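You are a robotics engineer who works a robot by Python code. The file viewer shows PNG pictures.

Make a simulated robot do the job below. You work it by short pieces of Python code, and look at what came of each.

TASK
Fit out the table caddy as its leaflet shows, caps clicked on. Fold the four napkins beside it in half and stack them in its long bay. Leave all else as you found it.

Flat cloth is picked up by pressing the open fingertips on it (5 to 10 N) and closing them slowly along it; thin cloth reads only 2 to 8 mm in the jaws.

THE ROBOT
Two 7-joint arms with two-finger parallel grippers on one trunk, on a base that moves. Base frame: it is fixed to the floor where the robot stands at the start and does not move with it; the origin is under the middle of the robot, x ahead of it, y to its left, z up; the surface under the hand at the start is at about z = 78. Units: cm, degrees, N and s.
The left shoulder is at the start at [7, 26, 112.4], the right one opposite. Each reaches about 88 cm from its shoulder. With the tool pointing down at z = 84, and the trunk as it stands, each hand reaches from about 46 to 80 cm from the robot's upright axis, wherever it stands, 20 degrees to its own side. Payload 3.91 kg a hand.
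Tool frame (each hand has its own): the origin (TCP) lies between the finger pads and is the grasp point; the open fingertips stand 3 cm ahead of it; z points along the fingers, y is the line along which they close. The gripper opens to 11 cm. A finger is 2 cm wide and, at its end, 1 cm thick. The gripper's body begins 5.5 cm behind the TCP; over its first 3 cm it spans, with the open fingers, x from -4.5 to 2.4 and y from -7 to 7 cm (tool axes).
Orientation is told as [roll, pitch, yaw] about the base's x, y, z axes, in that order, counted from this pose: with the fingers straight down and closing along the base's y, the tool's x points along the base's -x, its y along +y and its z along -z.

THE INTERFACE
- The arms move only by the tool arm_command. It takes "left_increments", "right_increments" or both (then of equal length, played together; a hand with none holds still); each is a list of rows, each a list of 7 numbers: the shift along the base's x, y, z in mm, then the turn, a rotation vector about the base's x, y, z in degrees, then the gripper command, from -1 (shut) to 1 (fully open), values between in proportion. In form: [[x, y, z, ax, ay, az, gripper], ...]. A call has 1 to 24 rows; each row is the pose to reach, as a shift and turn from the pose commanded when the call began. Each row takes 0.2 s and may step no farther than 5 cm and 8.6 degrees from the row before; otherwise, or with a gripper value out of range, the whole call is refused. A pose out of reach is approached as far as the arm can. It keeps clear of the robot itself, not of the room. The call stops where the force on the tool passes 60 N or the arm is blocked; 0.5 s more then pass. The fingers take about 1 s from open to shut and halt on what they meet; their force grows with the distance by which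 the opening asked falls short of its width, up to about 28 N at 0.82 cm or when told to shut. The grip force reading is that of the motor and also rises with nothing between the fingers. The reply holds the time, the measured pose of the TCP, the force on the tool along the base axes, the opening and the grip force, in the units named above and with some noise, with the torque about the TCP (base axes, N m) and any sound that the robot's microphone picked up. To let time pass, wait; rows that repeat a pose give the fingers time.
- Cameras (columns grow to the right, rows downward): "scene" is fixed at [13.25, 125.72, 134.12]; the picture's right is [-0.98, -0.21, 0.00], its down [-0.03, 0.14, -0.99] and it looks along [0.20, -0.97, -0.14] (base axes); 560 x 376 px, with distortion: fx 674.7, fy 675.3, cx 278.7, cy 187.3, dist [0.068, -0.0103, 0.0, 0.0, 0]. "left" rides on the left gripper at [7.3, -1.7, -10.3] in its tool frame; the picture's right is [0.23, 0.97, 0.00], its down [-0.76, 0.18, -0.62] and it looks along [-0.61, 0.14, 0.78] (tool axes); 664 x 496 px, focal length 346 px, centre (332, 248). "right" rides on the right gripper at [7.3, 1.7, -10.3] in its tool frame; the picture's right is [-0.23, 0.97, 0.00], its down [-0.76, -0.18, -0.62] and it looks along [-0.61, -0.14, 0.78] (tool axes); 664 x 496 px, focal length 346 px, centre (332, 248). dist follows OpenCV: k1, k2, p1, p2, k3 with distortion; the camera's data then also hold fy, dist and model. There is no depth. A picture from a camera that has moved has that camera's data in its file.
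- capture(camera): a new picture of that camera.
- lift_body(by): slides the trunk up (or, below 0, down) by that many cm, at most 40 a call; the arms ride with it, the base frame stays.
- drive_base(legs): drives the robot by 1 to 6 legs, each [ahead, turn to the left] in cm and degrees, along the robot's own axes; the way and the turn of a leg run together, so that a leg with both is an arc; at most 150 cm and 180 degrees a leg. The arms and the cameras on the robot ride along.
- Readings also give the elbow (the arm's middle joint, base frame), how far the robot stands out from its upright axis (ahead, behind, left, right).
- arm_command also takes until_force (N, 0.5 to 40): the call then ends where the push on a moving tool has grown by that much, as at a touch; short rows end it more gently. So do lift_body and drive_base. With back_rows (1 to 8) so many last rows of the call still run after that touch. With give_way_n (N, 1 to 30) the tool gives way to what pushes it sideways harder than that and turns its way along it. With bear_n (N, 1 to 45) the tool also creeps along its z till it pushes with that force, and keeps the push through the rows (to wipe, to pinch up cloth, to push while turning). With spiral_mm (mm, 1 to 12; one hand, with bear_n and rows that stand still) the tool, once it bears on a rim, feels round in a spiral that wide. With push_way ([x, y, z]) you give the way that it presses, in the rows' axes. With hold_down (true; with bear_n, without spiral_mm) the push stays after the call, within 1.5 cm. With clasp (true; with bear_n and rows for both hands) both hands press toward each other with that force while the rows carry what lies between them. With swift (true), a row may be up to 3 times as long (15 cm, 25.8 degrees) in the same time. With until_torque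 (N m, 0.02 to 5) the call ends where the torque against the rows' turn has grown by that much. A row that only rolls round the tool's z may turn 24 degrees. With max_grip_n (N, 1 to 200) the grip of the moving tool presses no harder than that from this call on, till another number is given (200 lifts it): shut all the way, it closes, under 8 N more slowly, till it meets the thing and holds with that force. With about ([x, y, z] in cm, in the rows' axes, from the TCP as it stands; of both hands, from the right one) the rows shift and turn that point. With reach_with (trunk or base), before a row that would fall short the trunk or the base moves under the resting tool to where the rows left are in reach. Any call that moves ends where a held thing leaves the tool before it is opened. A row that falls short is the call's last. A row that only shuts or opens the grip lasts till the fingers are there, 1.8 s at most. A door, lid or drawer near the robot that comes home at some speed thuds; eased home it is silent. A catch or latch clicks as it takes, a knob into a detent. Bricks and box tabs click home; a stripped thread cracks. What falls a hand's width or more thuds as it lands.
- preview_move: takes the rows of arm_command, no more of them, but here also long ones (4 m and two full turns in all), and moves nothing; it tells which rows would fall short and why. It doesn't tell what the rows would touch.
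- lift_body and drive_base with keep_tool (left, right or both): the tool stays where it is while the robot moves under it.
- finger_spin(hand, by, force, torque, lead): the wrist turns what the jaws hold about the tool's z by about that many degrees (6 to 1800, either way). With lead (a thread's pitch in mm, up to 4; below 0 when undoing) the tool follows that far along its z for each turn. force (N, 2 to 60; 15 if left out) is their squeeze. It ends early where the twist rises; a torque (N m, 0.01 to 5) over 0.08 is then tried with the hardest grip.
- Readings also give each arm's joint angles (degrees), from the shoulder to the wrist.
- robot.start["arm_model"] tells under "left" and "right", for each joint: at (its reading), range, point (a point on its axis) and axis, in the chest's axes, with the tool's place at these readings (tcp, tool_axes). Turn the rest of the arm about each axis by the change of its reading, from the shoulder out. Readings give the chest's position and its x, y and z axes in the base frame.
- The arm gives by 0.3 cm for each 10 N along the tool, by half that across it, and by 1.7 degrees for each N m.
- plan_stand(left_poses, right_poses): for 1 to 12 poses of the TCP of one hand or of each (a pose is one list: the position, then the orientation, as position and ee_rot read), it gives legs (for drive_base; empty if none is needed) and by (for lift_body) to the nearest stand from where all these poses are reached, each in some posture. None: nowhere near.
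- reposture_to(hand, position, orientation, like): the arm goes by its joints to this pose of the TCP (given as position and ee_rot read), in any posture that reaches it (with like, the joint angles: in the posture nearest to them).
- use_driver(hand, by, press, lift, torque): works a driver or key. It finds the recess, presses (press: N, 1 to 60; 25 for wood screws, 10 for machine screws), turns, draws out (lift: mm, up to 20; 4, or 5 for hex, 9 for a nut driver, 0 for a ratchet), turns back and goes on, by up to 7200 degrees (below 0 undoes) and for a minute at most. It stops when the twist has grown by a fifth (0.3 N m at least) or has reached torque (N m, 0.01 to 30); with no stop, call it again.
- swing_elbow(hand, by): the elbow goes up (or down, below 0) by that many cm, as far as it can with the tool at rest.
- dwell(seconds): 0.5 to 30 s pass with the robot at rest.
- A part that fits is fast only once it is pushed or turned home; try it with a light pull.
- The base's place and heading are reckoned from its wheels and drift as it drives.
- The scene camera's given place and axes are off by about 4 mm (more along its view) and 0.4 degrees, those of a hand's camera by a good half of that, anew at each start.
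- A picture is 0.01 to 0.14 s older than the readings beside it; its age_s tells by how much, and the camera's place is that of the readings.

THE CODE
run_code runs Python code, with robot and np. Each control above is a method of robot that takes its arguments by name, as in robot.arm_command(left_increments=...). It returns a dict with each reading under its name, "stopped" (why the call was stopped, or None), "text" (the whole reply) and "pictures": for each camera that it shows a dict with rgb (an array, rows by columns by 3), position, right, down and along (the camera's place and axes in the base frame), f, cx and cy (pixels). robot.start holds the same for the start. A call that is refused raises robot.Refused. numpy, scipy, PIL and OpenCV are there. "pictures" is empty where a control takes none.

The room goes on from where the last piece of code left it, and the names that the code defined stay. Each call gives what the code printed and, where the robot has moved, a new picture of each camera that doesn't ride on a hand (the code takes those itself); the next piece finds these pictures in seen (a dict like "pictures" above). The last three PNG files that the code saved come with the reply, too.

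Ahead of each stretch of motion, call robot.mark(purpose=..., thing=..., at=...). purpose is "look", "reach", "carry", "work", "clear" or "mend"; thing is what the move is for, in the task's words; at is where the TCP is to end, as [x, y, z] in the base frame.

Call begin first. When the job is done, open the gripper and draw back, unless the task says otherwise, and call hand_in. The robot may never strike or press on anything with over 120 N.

Request:
begin()

```text
The code runs in /workdir/runs/start0.
time: 0.0
left_position: [38.25, -5.92, 100.3]
left_ee_rot: [0.1, -0.1, 0.0]
left_wrist_force: [0.0, 0.0, 0.0]
left_wrist_torque: [0.0, 0.0, 0.0]
left_opening: 10.99
left_finger_force: 0.0
left_joint angles: [136.9, -10.8, -114.8, 107.9, -42.8, 33.8, -147.2]
left_elbow: [33.0, 16.2, 138.2]
right_position: [36.48, -51.66, 94.44]
right_ee_rot: [0.1, 0.2, 0.0]
right_wrist_force: [0.0, 0.0, 0.0]
right_wrist_torque: [0.0, 0.0, 0.0]
right_opening: 10.99
right_finger_force: 0.1
right_joint angles: [-17.6, 115.3, 11.4, 120.4, -70.8, 16.8, 129.7]
right_elbow: [15.0, -60.0, 127.3]
trunk travel left (down, up): [-63.4, 30.6]
robot x, y, heading: [0.34, 0.13, -0.1]
stands out: [44.0, 28.0, 33.0, 68.0]
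chest position: [0.01, -0.03, 112.34]
chest axes: [[1.0, 0.0, -0.0001], [0.0, 1.0, 0.0003], [0.0001, -0.0003, 1.0]]
at 0 s; pictures: scene
```

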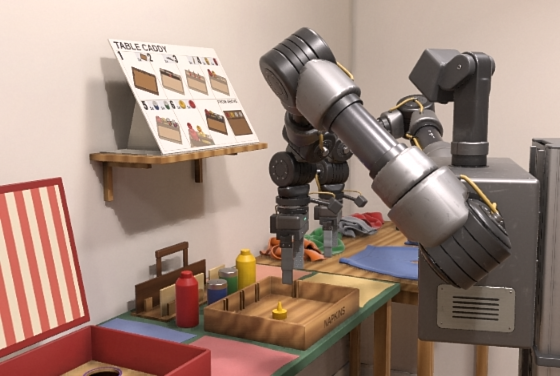

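```python
from PIL import Image
import json
print(robot.start.keys())
for k,v in robot.start.items():
    if k not in('pictures','text'): print(k, v)
def cap(c,name=None,s=1):
    r=robot.capture(camera=c)
    p=r['pictures'][c]
    im=Image.fromarray(p['rgb'])
    if s!=1: im=im.resize((int(im.width*s),int(im.height*s)),Image.LANCZOS)
    im.save(name or c+'.png')
    return p
S0=cap('scene',s=3)
L0=cap('left',s=2)
R0=cap('right',s=2)
for p in (S0,L0,R0): print({k:v for k,v in p.items() if k!='rgb'})
```

```text
dict_keys(['stopped', 'text', 'time', 'left_position', 'left_ee_rot', 'left_wrist_force', 'left_wrist_torque', 'left_opening', 'left_finger_force', 'left_joint angles', 'left_elbow', 'right_position', 'right_ee_rot', 'right_wrist_force', 'right_wrist_torque', 'right_opening', 'right_finger_force', 'right_joint angles', 'right_elbow', 'trunk travel left (down, up)', 'robot x, y, heading', 'stands out', 'chest position', 'chest axes', 'pictures', 'arm_model'])
stopped None
time 0.0
left_position [38.25, -5.92, 100.3]
left_ee_rot [0.1, -0.1, 0.0]
left_wrist_force [0.0, 0.0, 0.0]
left_wrist_torque [0.0, 0.0, 0.0]
left_opening 10.99
left_finger_force 0.0
left_joint angles [136.9, -10.8, -114.8, 107.9, -42.8, 33.8, -147.2]
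left_elbow [33.0, 16.2, 138.2]
right_position [36.48, -51.66, 94.44]
right_ee_rot [0.1, 0.2, 0.0]
right_wrist_force [0.0, 0.0, 0.0]
right_wrist_torque [0.0, 0.0, 0.0]
right_opening 10.99
right_finger_force 0.1
right_joint angles [-17.6, 115.3, 11.4, 120.4, -70.8, 16.8, 129.7]
right_elbow [15.0, -60.0, 127.3]
trunk travel left (down, up) [-63.4, 30.6]
robot x, y, heading [0.34, 0.13, -0.1]
stands out [44.0, 28.0, 33.0, 68.0]
chest position [0.01, -0.03, 112.34]
chest axes [[1.0, 0.0, -0.0001], [0.0, 1.0, 0.0003], [0.0001, -0.0003, 1.0]]
arm_model {'left': {'at': [136.88, -10.77, -114.8, 107.88, -42.81, 33.77, -147.18], 'range': [[-66.0, 170.0], [-23.0, 147.0], [-147.0, 147.0], [2.0, 144.0], [-84.0, 84.0], [-115.0, 115.0], [-172.0, 172.0]], 'point': [[6.99, 18.81, 0.0], [6.99, 26.05, 0.0], [14.61, 23.93, 8.14], [32.98, 16.22, 25.87], [34.56, -3.55, 13.42], [38.19, -5.88, 6.98], [38.2, -5.88, 1.48]], 'axis': [[0.0, -1.0, 0.0003], [-0.73, 0.0002, 0.6834], [-0.6714, 0.1867, -0.7172], [0.7163, 0.412, -0.5632], [-0.6974, 0.4515, -0.5566], [0.5425, 0.8401, 0.0018], [-0.0017, -0.001, 1.0]], 'slides': [False, False, False, False, False, False, False], 'tcp': [38.23, -5.86, -12.02], 'tool_axes': [[-1.0, 0.0006, -0.0017], [0.0006, 1.0, 0.001], [0.0017, 0.001, -1.0]]}, 'right': {'at': [-17.65, 115.25, 11.36, 120.44, -70.83, 16.79, 129.71], 'range': [[-66.0, 170.0], [-23.0, 147.0], [-147.0, 147.0], [2.0, 144.0], [-84.0, 84.0], [-115.0, 115.0], [-172.0, 172.0]], 'point': [[6.99, -18.75, 0.01], [6.99, -25.98, 0.02], [8.45, -36.25, 4.63], [14.94, -59.94, 15.01], [35.1, -49.92, 8.57], [36.51, -51.63, 1.14], [36.49, -51.62, -4.36]], 'axis': [[0.0, -1.0, 0.0003], [-0.953, 0.0001, 0.3031], [0.1293, -0.9043, 0.4068], [0.081, 0.4185, 0.9046], [0.6121, -0.7372, 0.2862], [0.7696, 0.6386, -0.0012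], [-0.0027, 0.0013, -1.0]], 'slides': [False, False, False, False, False, False, False], 'tcp': [36.46, -51.6, -17.86], 'tool_axes': [[-1.0, 0.0005, 0.0027], [0.0005, 1.0, 0.0013], [-0.0027, 0.0013, -1.0]]}}
{'position': array([ 13.25, 125.72, 134.12]), 'right': array([-0.9787, -0.2055,  0.    ]), 'down': array([-0.0294,  0.1399, -0.9897]), 'along': array([ 0.2034, -0.9686, -0.1429]), 'f': 674.7, 'cx': 278.7, 'cy': 187.3, 'fy': 675.3, 'dist': array([ 0.068 , -0.0103,  0.    ,  0.    ,  0.    ]), 'model': 'radial', 'age_s': 0.117}
{'position': array([ 30.93,  -7.7 , 110.59]), 'right': array([-0.2258,  0.9742,  0.0018]), 'down': array([0.7599, 0.175 , 0.6261]), 'along': array([ 0.6095,  0.1427, -0.7798]), 'f': 346.5, 'cx': 332.0, 'cy': 248.0, 'age_s': 0.11}
{'position': array([ 29.2 , -49.95, 104.81]), 'right': array([0.2285, 0.9735, 0.0025]), 'down': array([ 0.7621, -0.1805,  0.6217]), 'along': array([ 0.6057, -0.1403, -0.7832]), 'f': 346.5, 'cx': 332.0, 'cy': 248.0, 'age_s': 0.093}
at 0 s; pictures: scene.png, left.png, right.png
```

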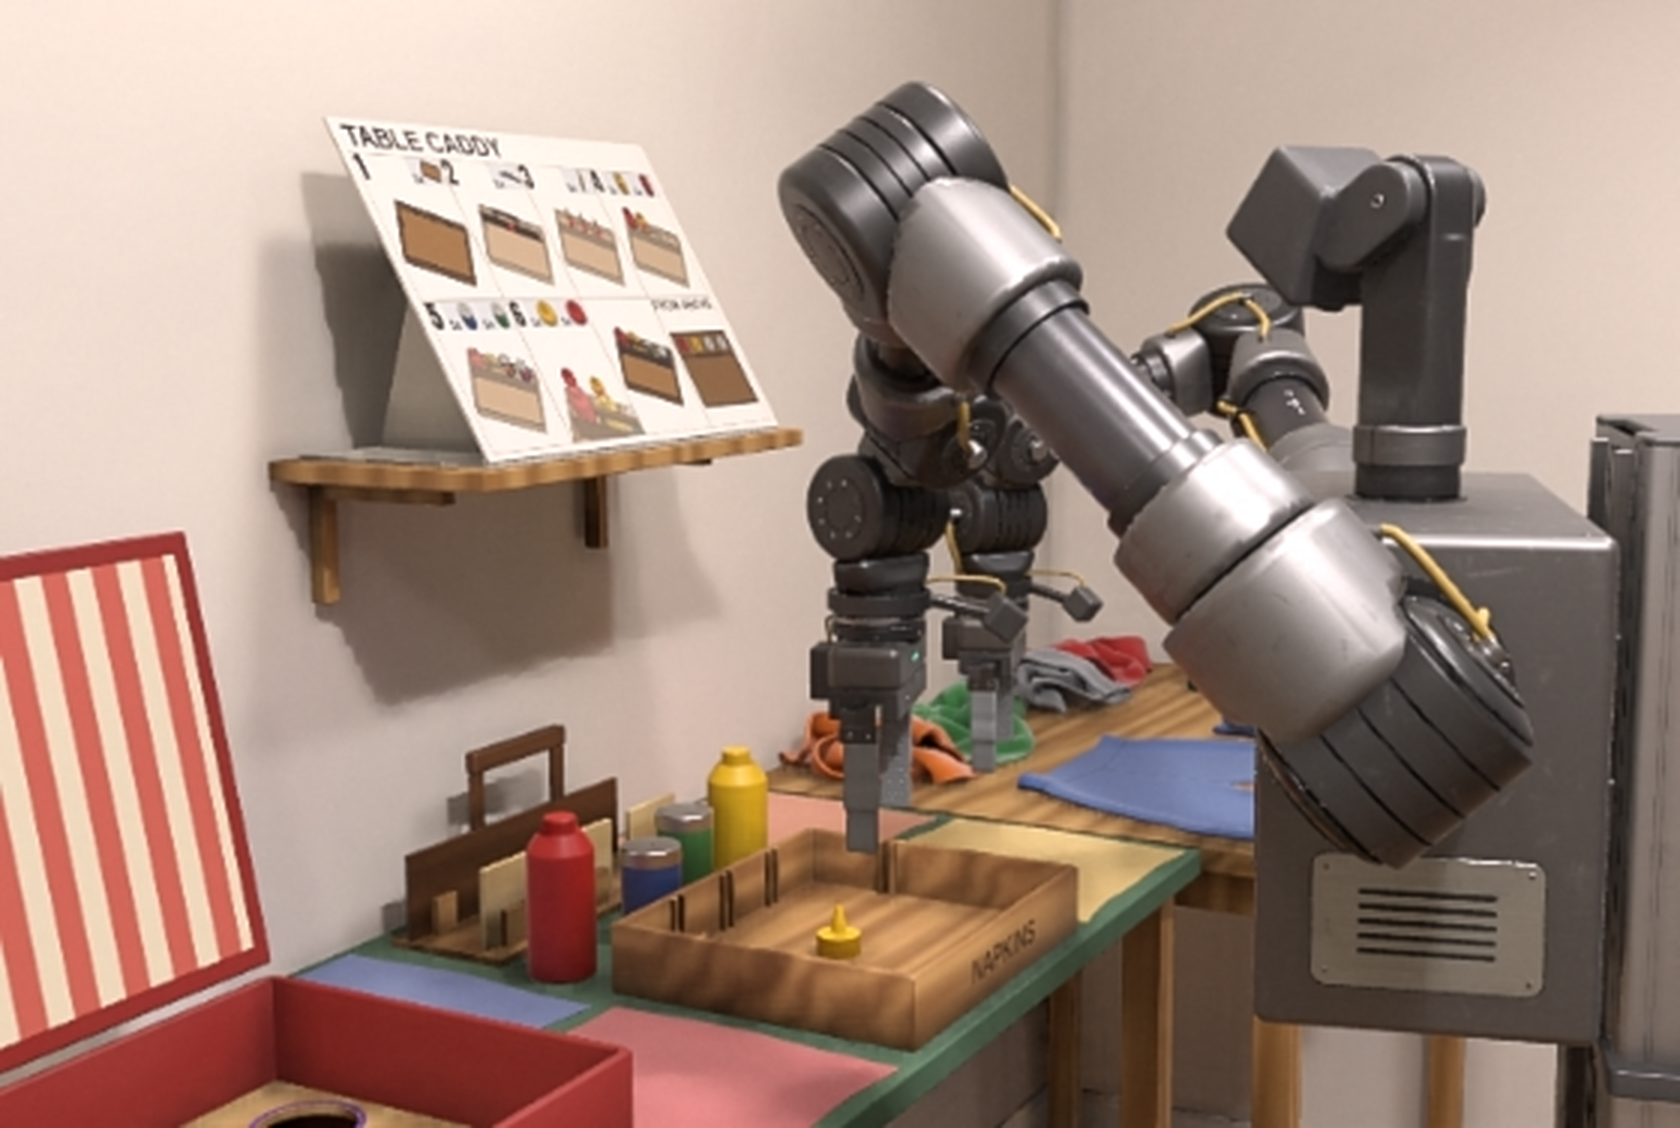

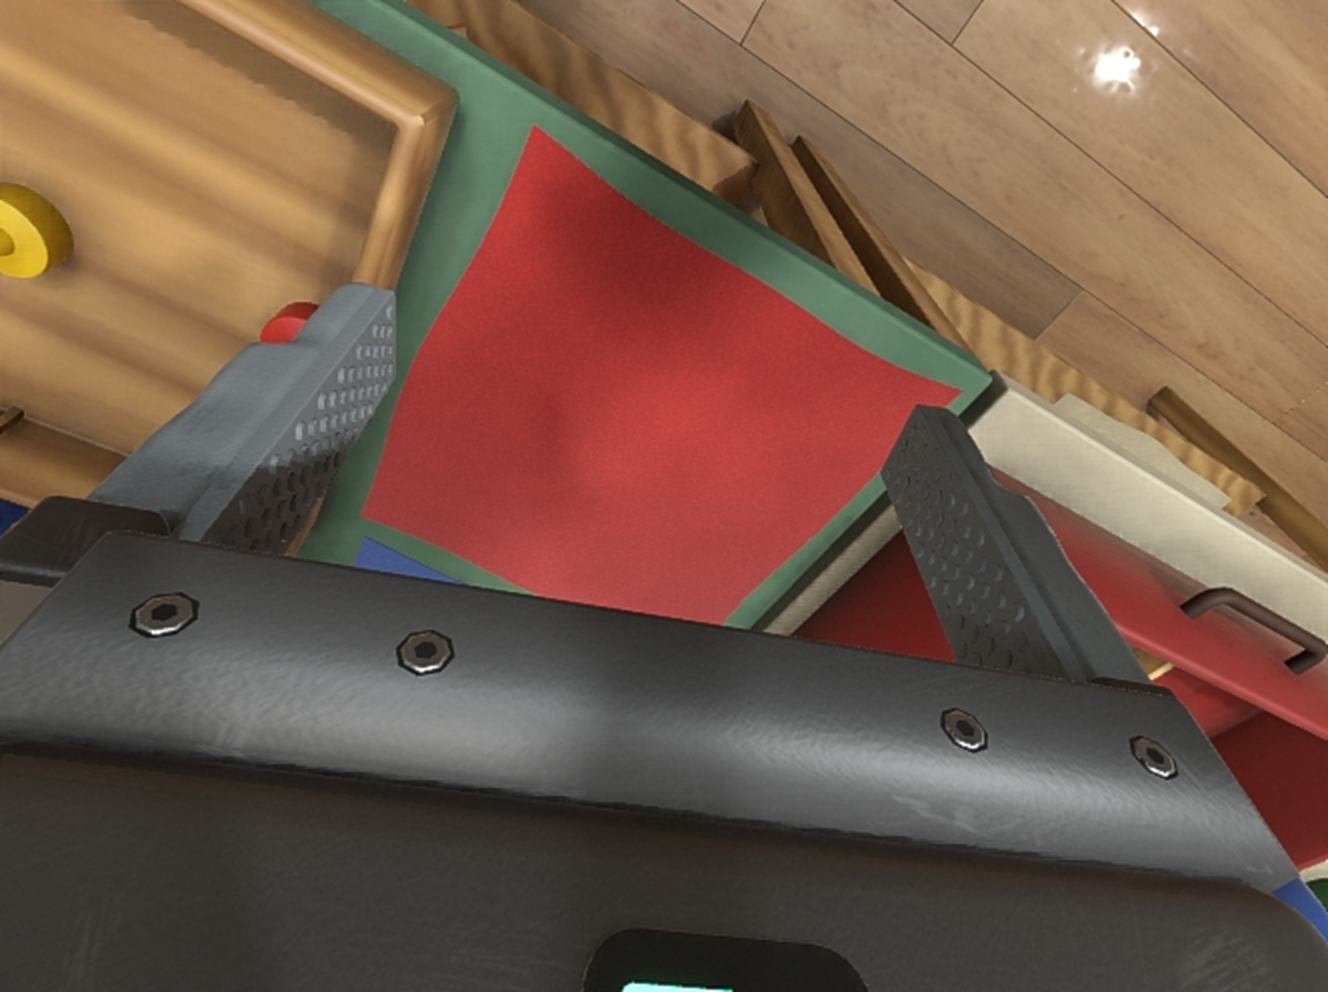

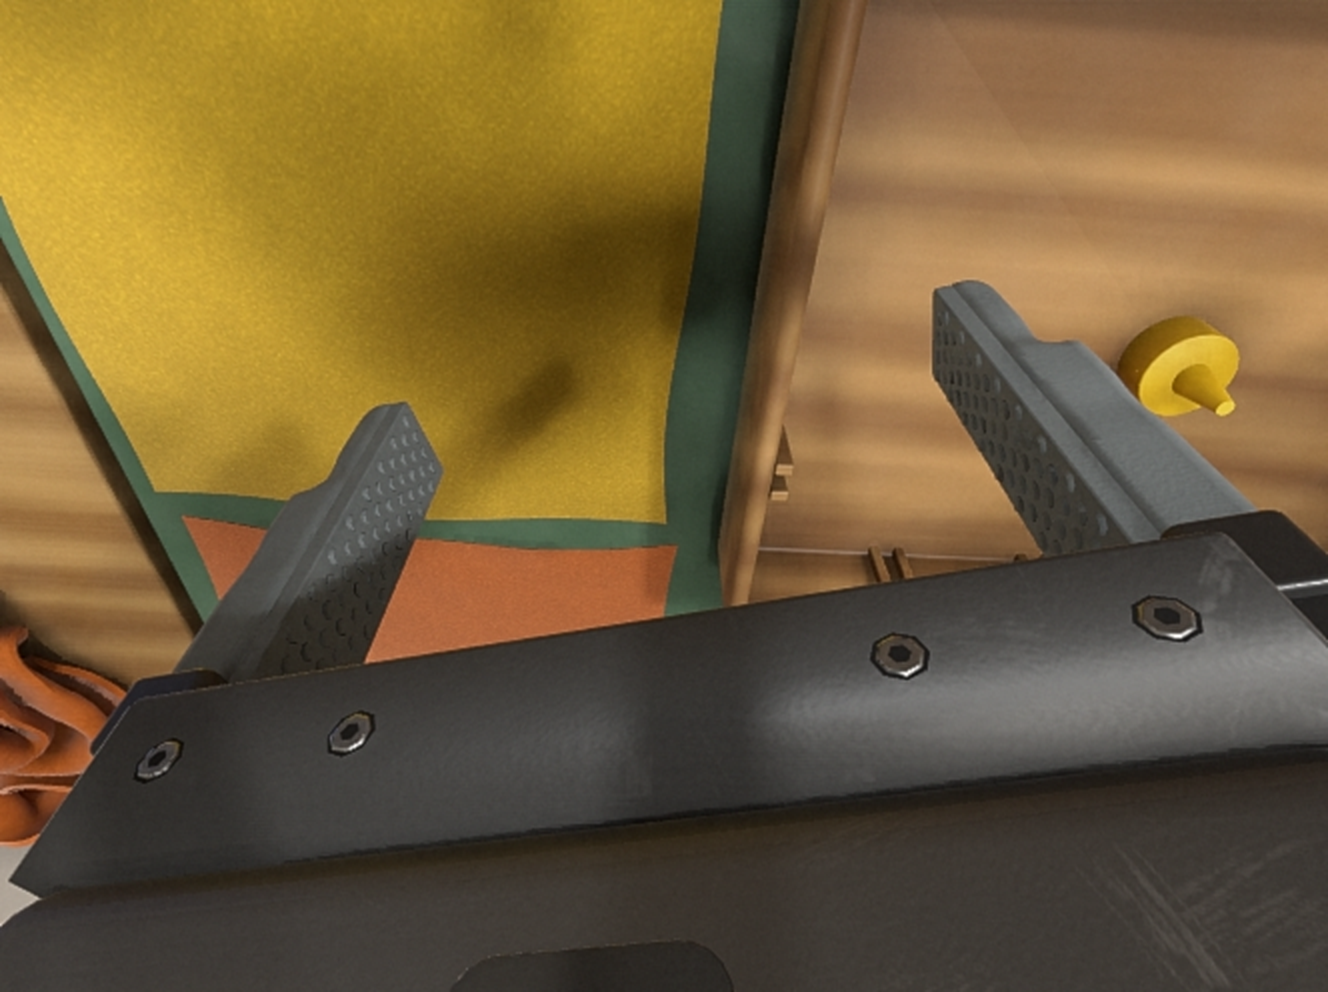

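```python
import cv2
def avg(c,n=8):
    ps=[robot.capture(camera=c)['pictures'][c] for i in range(n)]
    p=dict(ps[-1]); p['rgb']=np.clip(np.mean([q['rgb'].astype(float) for q in ps],0)+.5,0,255).astype(np.uint8)
    return p
def crop(p,box,s,name):
    im=Image.fromarray(p['rgb'] if isinstance(p,dict) else p).crop(box)
    im=im.resize((int(im.width*s),int(im.height*s)),Image.BICUBIC); im.save(name); return im
S0=avg('scene',12)
crop(S0,(100,30,280,165),8,'a.png')
crop(S0,(90,230,410,376),5,'b.png')
# rectify the leaflet
src=np.float32([[108,38.7],[214,48],[260,143],[162,155]])
dst=np.float32([[0,0],[1400,0],[1400,900],[0,900]])
H=cv2.getPerspectiveTransform(src,dst)
Image.fromarray(cv2.warpPerspective(S0['rgb'],H,(1400,900),flags=cv2.INTER_CUBIC)).save('c.png')
print(robot.capture(camera='scene')['time'])
```

```text
Traceback (most recent call last):
  File "code2", line 17, in <module>
    print(robot.capture(camera='scene')['time'])
          ~~~~~~~~~~~~~~~~~~~~~~~~~~~~~^^^^^^^^
KeyError: 'time'
at 0 s; pictures: a.png, b.png, c.png
```

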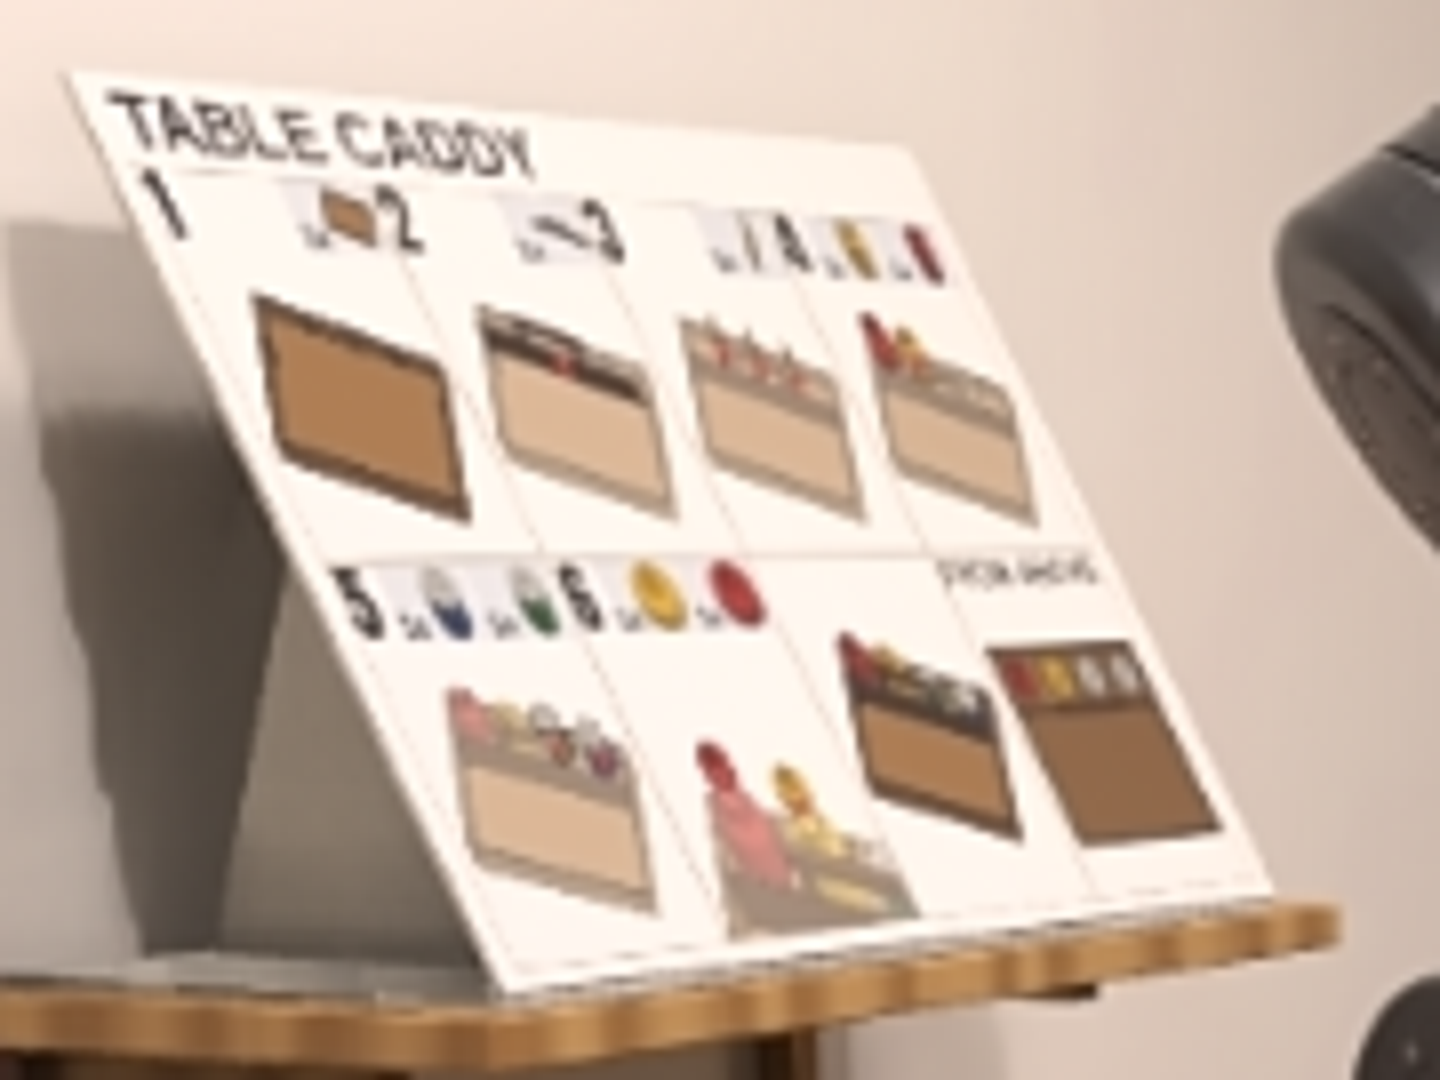

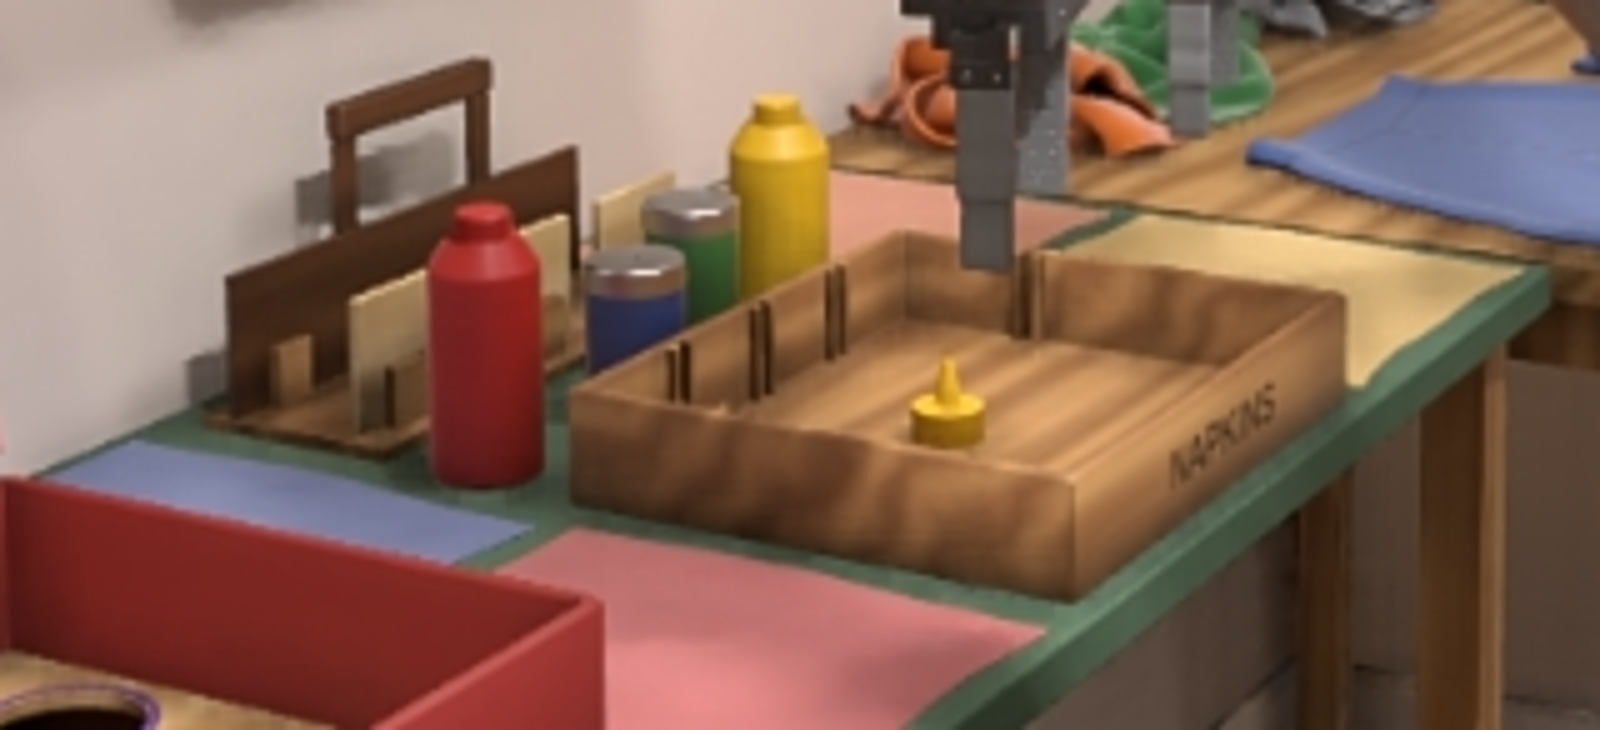

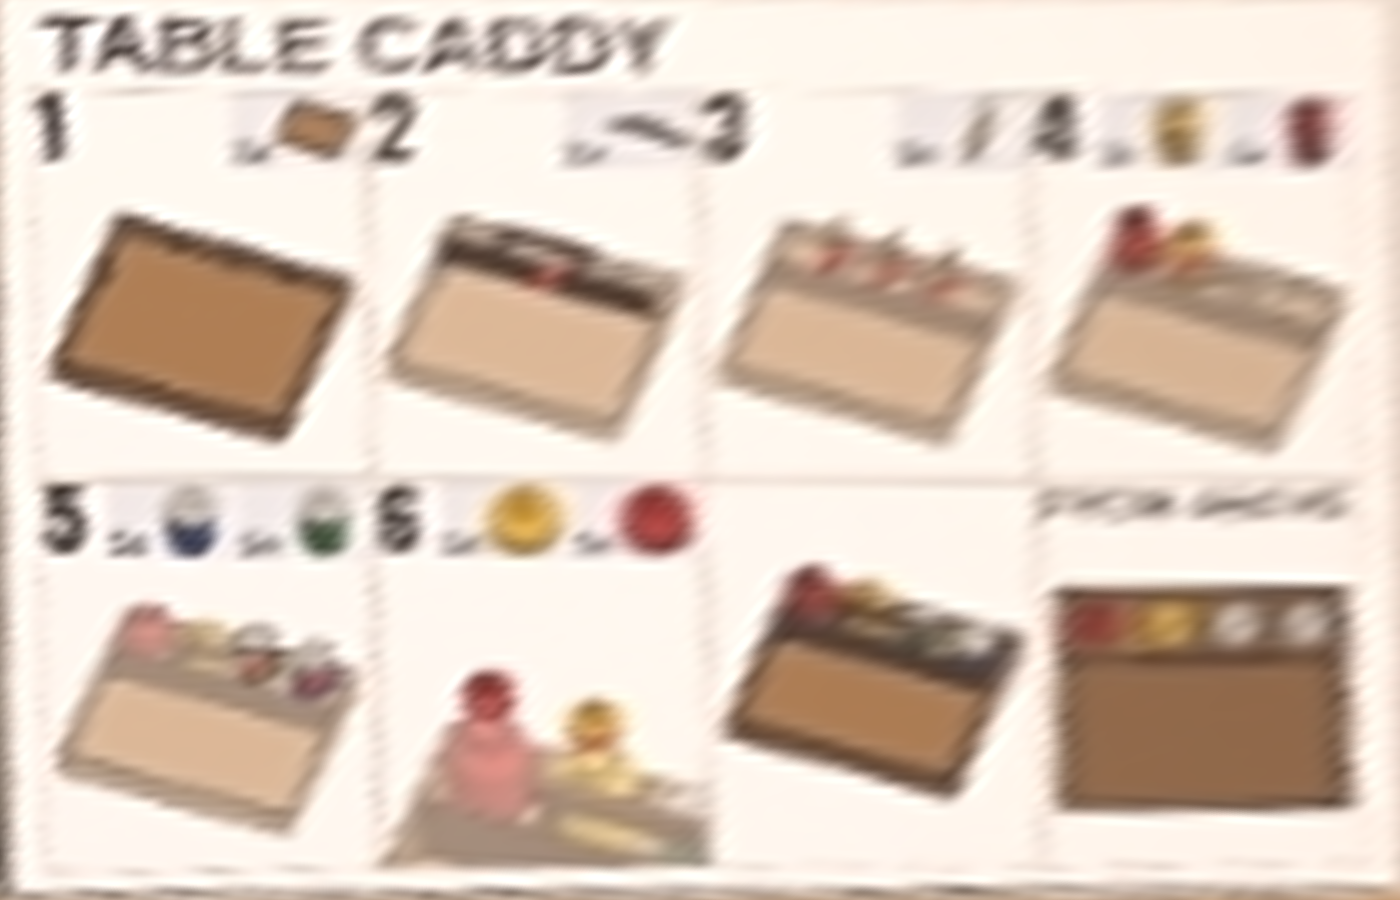

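```python
from scipy.spatial.transform import Rotation as Rot
np.set_printoptions(precision=2,suppress=True,linewidth=160)
def ray(p,u,v):
    x=(u-p['cx'])/p['f']; y=(v-p['cy'])/p.get('fy',p['f'])
    if 'dist' in p:
        k1,k2=p['dist'][:2]; x0,y0=x,y
        for i in range(8):
            r2=x*x+y*y; k=1+k1*r2+k2*r2*r2; x=x0/k; y=y0/k
    d=np.array(p['along'])+x*np.array(p['right'])+y*np.array(p['down'])
    return d/np.linalg.norm(d)
def onz(p,u,v,z):
    d=ray(p,u,v); o=np.array(p['position']); return o+d*(z-o[2])/d[2]
def proj(p,P):
    d=np.asarray(P,float)-np.array(p['position'])
    zz=d@np.array(p['along']); x=d@np.array(p['right'])/zz; y=d@np.array(p['down'])/zz
    if 'dist' in p:
        k1,k2=p['dist'][:2]; r2=x*x+y*y; k=1+k1*r2+k2*r2*r2; x=x*k; y=y*k
    return np.stack([p['cx']+p['f']*x, p['cy']+p.get('fy',p['f'])*y],-1)
def tri(obs):
    A=np.zeros((3,3)); b=np.zeros(3)
    for p,u,v in obs:
        d=ray(p,u,v); M=np.eye(3)-np.outer(d,d); A+=M; b+=M@np.array(p['position'])
    X=np.linalg.solve(A,b)
    return X,[np.round(proj(p,X)-[u,v],1).tolist() for p,u,v in obs]
def ortho(p,z,xr,yr,s=20,name=None,grid=5):
    xs=np.arange(xr[1],xr[0],-1/s); ys=np.arange(yr[1],yr[0],-1/s)
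    X,Y=np.meshgrid(xs,ys,indexing='ij'); P=np.stack([X,Y,np.full_like(X,z)],-1)
    uv=proj(p,P).astype(np.float32)
    beh=((P-np.array(p['position']))@np.array(p['along']))<=0
    uv[beh]=-100
    im=cv2.remap(p['rgb'],uv[...,0],uv[...,1],cv2.INTER_CUBIC)
    if grid:
        im=im.copy()
        for x in np.arange(np.ceil(xr[0]/grid)*grid,xr[1],grid):
            r=int(round((xr[1]-x)*s)); 
            if r<im.shape[0]: im[r,::3]=(255,255,255); cv2.putText(im,'%g'%x,(2,r-2),0,.45,(0,255,255),1)
        for y in np.arange(np.ceil(yr[0]/grid)*grid,yr[1],grid):
            c=int(round((yr[1]-y)*s)); 
            if c<im.shape[1]: im[::3,c]=(255,255,255); cv2.putText(im,'%g'%y,(c+2,12),0,.45,(0,255,255),1)
    if name: Image.fromarray(im).save(name)
    return im
L0=avg('left',4);R0=avg('right',4)
def b(u,v): return (90+u/5-.5,230+v/5-.5)
print('red napkin corner near', tri([(S0,*b(1047,631)),(L0,534/2,125/2)]))
print('red napkin corner far', tri([(S0,*b(572,528)),(L0,362/2,517/2)]))
print('tray corner top', tri([(S0,*b(1075,478)),(L0,458/2,95/2)]))
print('ycap tip', tri([(S0,*b(947,357)),(R0,1225/2,407/2)]))
for n,(u,v) in dict(trayNL=(1075,600),trayFL=(572,503),red=(487,480),rackL=(390,455),rackL2=(205,420),tabR=(1550,265)).items(): print(n,onz(S0,*b(u,v),78))
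ortho(S0,78,(15,95),(-85,40),12,'a.png')
ortho(L0,78,(15,75),(-45,30),14,'b.png')
ortho(R0,78,(15,75),(-85,-10),14,'c.png')
```

```text
red napkin corner near (array([ 37.94, -11.7 ,  77.35]), [[-1.3, -0.4], [0.2, -3.8]])
red napkin corner far (array([ 62.  , -19.57,  77.54]), [[-1.4, -1.5], [0.9, -3.8]])
tray corner top (array([ 36.66, -13.57,  83.52]), [[0.5, 0.1], [0.0, 1.9]])
ycap tip (array([ 46.72, -32.72,  82.51]), [[-1.0, -0.9], [-0.7, -4.3]])
trayNL [ 36.76 -13.66  78.  ]
trayFL [ 62.01 -20.64  78.  ]
red [ 66.99 -22.83  78.  ]
rackL [ 72.86 -25.27  78.  ]
rackL2 [ 83.95 -28.42  78.  ]
tabR [ 18.16 -70.47  78.  ]
at 0 s; pictures: a.png, b.png, c.png
```

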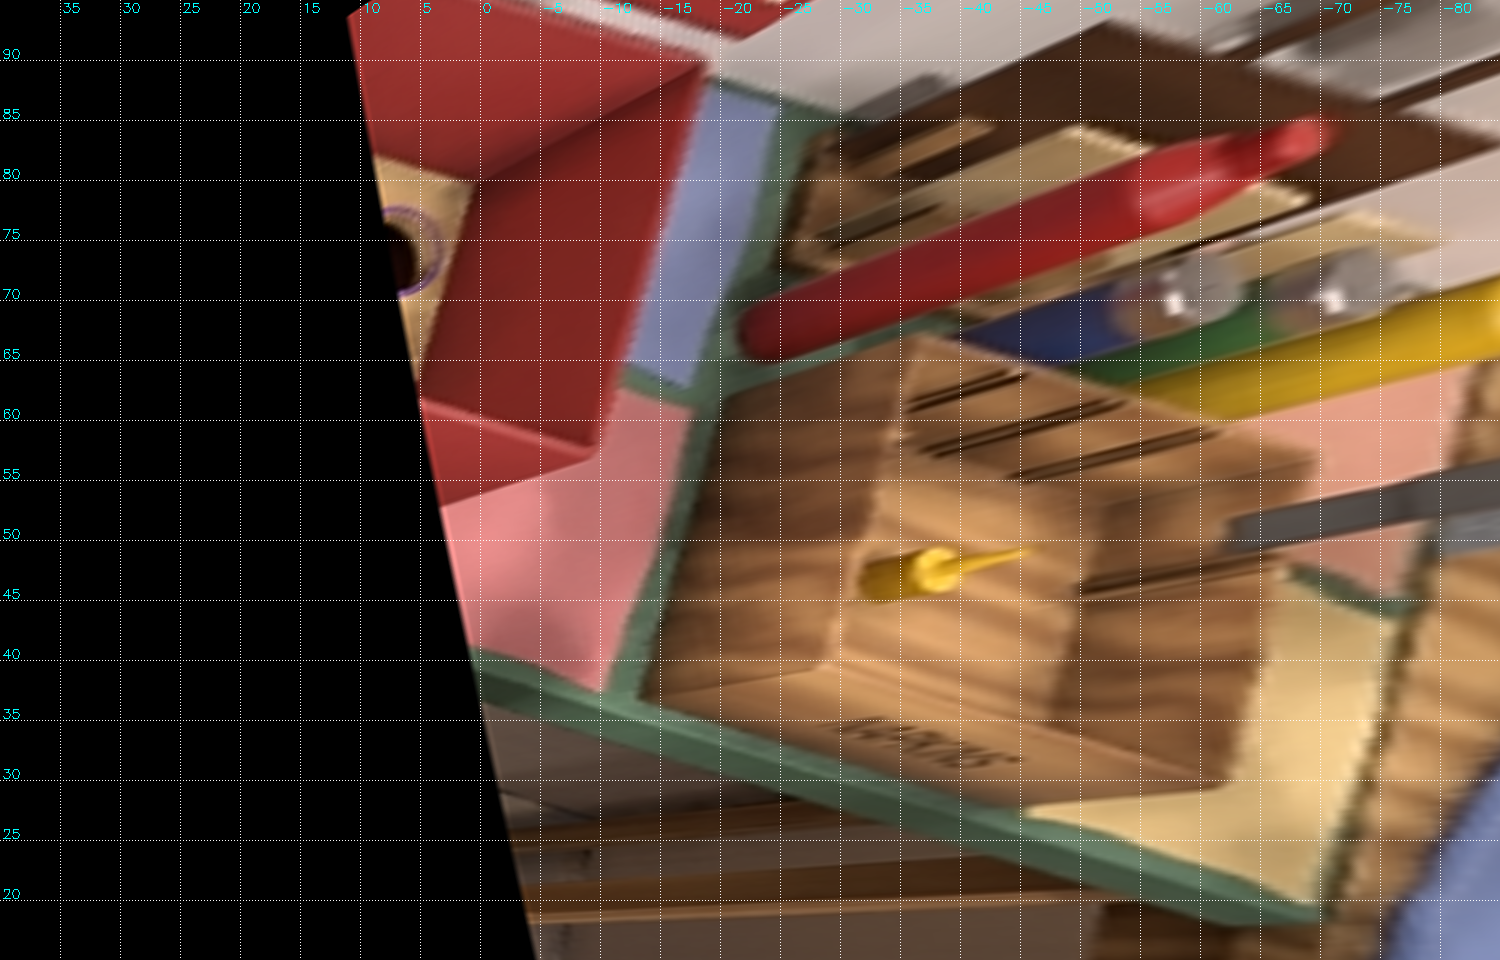

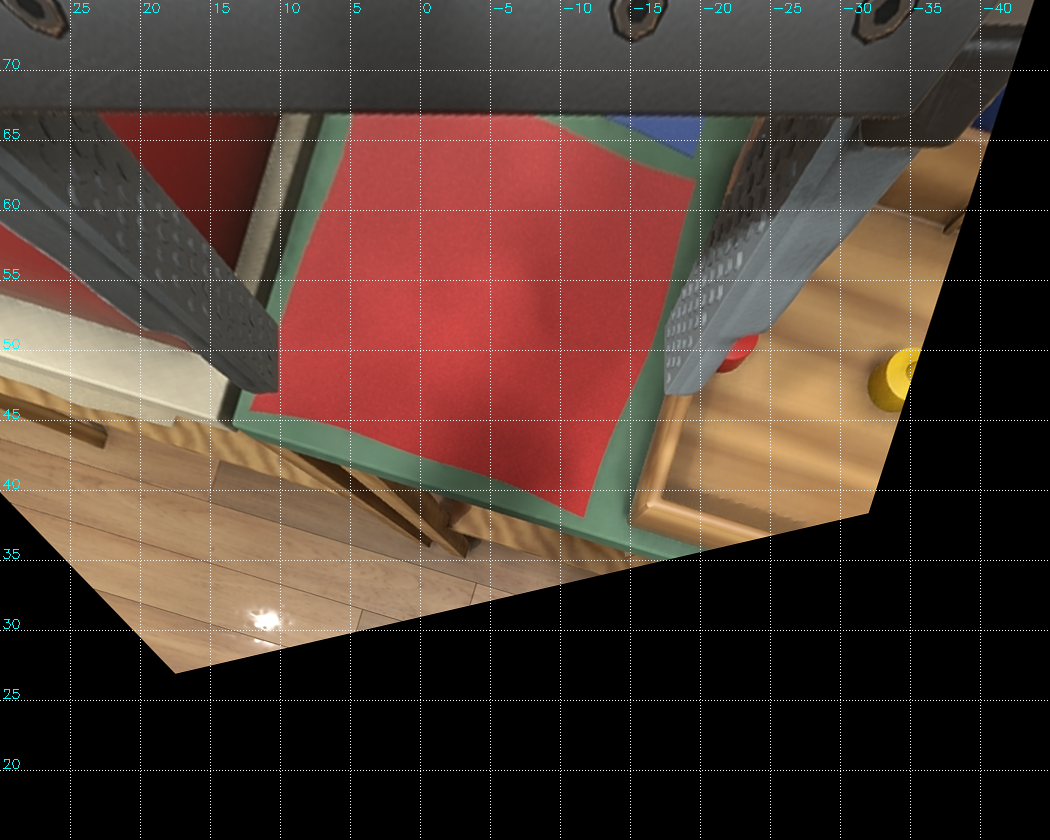

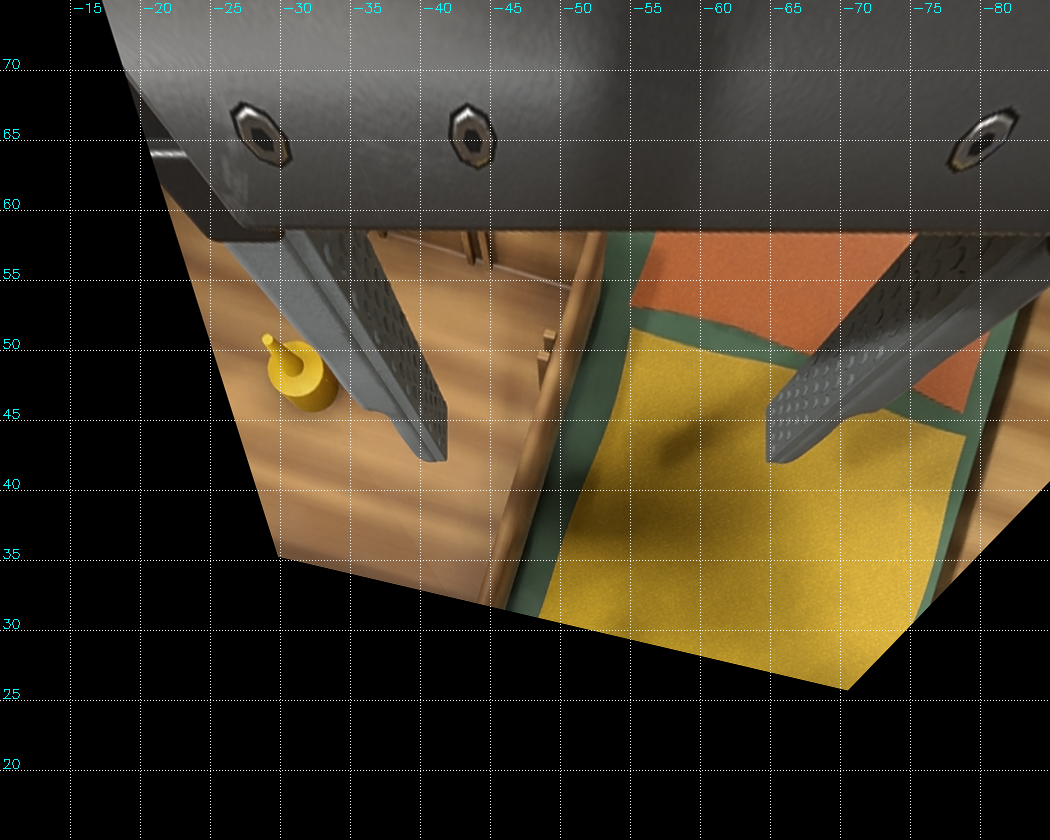

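```python
TH=np.radians(-17.4)
U=np.array([np.cos(TH),np.sin(TH),0]); V=np.array([-np.sin(TH),np.cos(TH),0]); Z=np.array([0,0,1.])
RT=np.stack([U,V,Z],1)
def T(P): return np.asarray(P,float)@RT
def B(P): return np.asarray(P,float)@RT.T
def onpl(p,u,v,n,c):
    d=ray(p,u,v); o=np.array(p['position']); return o+d*(c-o@n)/(d@n)
def s3(u,v): return (u/3-.5,v/3-.5)
print('table back edge',T(onz(S0,*b(135,437),77.5)),T(onz(S0,*b(30,478),77.5)),T(onz(S0,*b(835,170),77.5)))
for wall in (91,93):
    a=T(onpl(S0,*s3(272,462),U,wall)); print('shelf back-left top',a)
    print(' front-left',T(onz(S0,*s3(475,474),a[2])),' front-right',T(onz(S0,*s3(803,430),a[2])))
    print(' bracket bottom',T(onpl(S0,*s3(320,602),U,wall)),T(onpl(S0,*s3(590,547),U,wall)))
    l=T(onz(S0,*s3(487,463),a[2]));print(' leaflet',l,T(onz(S0,*s3(780,427),a[2])),T(onpl(S0,*s3(324,116),V,l[1])))
z0=77.5
for n,(u,v) in dict(trayNL=(1075,600),trayFL=(572,503),red=(487,478),rackL=(390,455),rackL2=(205,420),tabR=(1550,265)).items(): print(n,T(onz(S0,*b(u,v),z0)))
a=T(onz(S0,*b(232,415),z0+.6)); print('div left bottom',a)
for n,(u,v) in dict(tl=(228,277),tr=(577,147),hl=(330,103),hr=(490,58),hlb=(345,232),hrb=(480,180)).items(): print(n,T(onpl(S0,*b(u,v),U,a[0])))
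a=T(onz(S0,*b(355,430),z0+.6)); print('short left bottom',a)
for n,(u,v) in dict(tl=(352,297),t2r=(568,214),t3l=(597,198),t3r=(673,172)).items(): print(n,T(onpl(S0,*b(u,v),U,a[0])))
a=T(onz(S0,*b(487,472),z0)); print('red',a)
for n,(u,v) in dict(redtop=(483,208),blue=(636,258),green=(692,198),yel=(777,100)).items(): print(n,T(onpl(S0,*b(u,v),U,a[0])))
for n,(u,v) in dict(NL=(1075,478),FL=(572,388),FR=(905,232),NR=(1343,292),slotR=(1028,252),s1=(680,345),s2=(762,303),s3=(837,265)).items(): print(n,T(onz(S0,*b(u,v),83.5)))
print('red box',T(onz(S0,*b(600,598),90)),T(onz(S0,*b(600,598),92)))
# arm model
AM=robot.start['arm_model']
def fk(h,q,full=False):
    m=AM[h]; R=np.eye(3); t=np.zeros(3); pts=[];axs=[]
    for i in range(7):
        a=np.array(m['axis'][i]); a/=np.linalg.norm(a); p=np.array(m['point'][i])
        pts.append(R@p+t); axs.append(R@a)
        Ri=Rot.from_rotvec(a*np.radians(q[i]-m['at'][i])).as_matrix()
        t=t+R@(p-Ri@p); R=R@Ri
    P=R@np.array(m['tcp'])+t; Rt=R@np.array(m['tool_axes']).T
    return (P,Rt,np.array(pts),np.array(axs)) if full else (P,Rt)
print(fk('left',AM['left']['at']))
```

```text
table back edge [90.94  0.52 77.5 ] [91.26  7.42 77.5 ] [ 87.31 -61.49  77.5 ]
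shelf back-left top [ 91.     7.33 119.24]
 front-left [ 71.32   6.86 119.24]  front-right [ 71.34 -41.26 119.24]
 bracket bottom [ 91.     2.7  107.51] [ 91.   -33.98 107.65]
 leaflet [ 76.07  -0.39 119.24] [ 75.14 -43.38 119.24] [ 91.45  -0.39 146.11]
shelf back-left top [ 93.     5.32 118.99]
 front-left [ 72.98   4.84 118.99]  front-right [ 73.   -44.11 118.99]
 bracket bottom [ 93.     0.6  107.05] [ 93.   -36.7  107.19]
 leaflet [ 77.81  -2.53 118.99] [ 76.87 -46.27 118.99] [ 93.46  -2.53 146.32]
trayNL [39.74 -3.16 77.5 ]
trayFL [66.15 -2.27 77.5 ]
red [71.78 -3.1  77.5 ]
rackL [77.99 -3.45 77.5 ]
rackL2 [89.62 -3.14 77.5 ]
tabR [ 38.96 -63.47  77.5 ]
div left bottom [87.72 -3.03 78.1 ]
tl [87.72 -3.01 85.31]
tr [ 87.72 -33.14  85.3 ]
hl [ 87.72 -11.2   92.55]
hr [ 87.72 -24.98  92.22]
hlb [ 87.72 -12.16  85.38]
hrb [ 87.72 -23.87  85.48]
short left bottom [80.77 -4.19 78.1 ]
tl [80.77 -4.19 84.95]
t2r [ 80.77 -22.53  84.77]
t3l [ 80.77 -25.27  85.02]
t3r [ 80.77 -32.78  84.77]
red [72.29 -3.78 77.5 ]
redtop [72.29 -3.82 90.71]
blue [ 72.29 -16.71  84.96]
green [ 72.29 -21.99  86.91]
yel [ 72.29 -30.53  90.44]
NL [39.19 -2.04 83.5 ]
FL [65.45 -1.42 83.5 ]
FR [ 65.14 -32.27  83.5 ]
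NR [ 39.8  -33.58  83.5 ]
slotR [ 57.4 -32.1  83.5]
s1 [64.67 -9.37 83.5 ]
s2 [ 64.9  -17.23  83.5 ]
s3 [ 65.1  -24.96  83.5 ]
red box [39.8  32.68 90.  ] [36.86 36.81 92.  ]
(array([ 38.23,  -5.86, -12.02]), array([[-1.,  0.,  0.],
       [ 0.,  1.,  0.],
       [-0.,  0., -1.]]))
at 0 s; pictures: none, as the robot has not moved
```

```python
S0=avg('scene',30)
im=S0['rgb']
c1=Image.fromarray(im[96:132,148:186]).resize((760,720),Image.LANCZOS)
c2=Image.fromarray(im[102:138,200:238]).resize((760,720),Image.LANCZOS)
W=Image.new('RGB',(1520,720)); W.paste(c1,(0,0)); W.paste(c2,(760,0)); W.save('a.png')
hsv=cv2.cvtColor(np.array(W),cv2.COLOR_RGB2HSV).astype(float)
a=np.array(W).astype(float); a=a/np.array([255,246,238.])*235
g=a.mean(2,keepdims=True); a=np.clip(g+(a-g)*3,0,255).astype(np.uint8); Image.fromarray(a).save('b.png')
crop(S0,(120,235,270,335),10,'c.png')
```

```text
at 0 s; pictures: a.png, b.png, c.png
```

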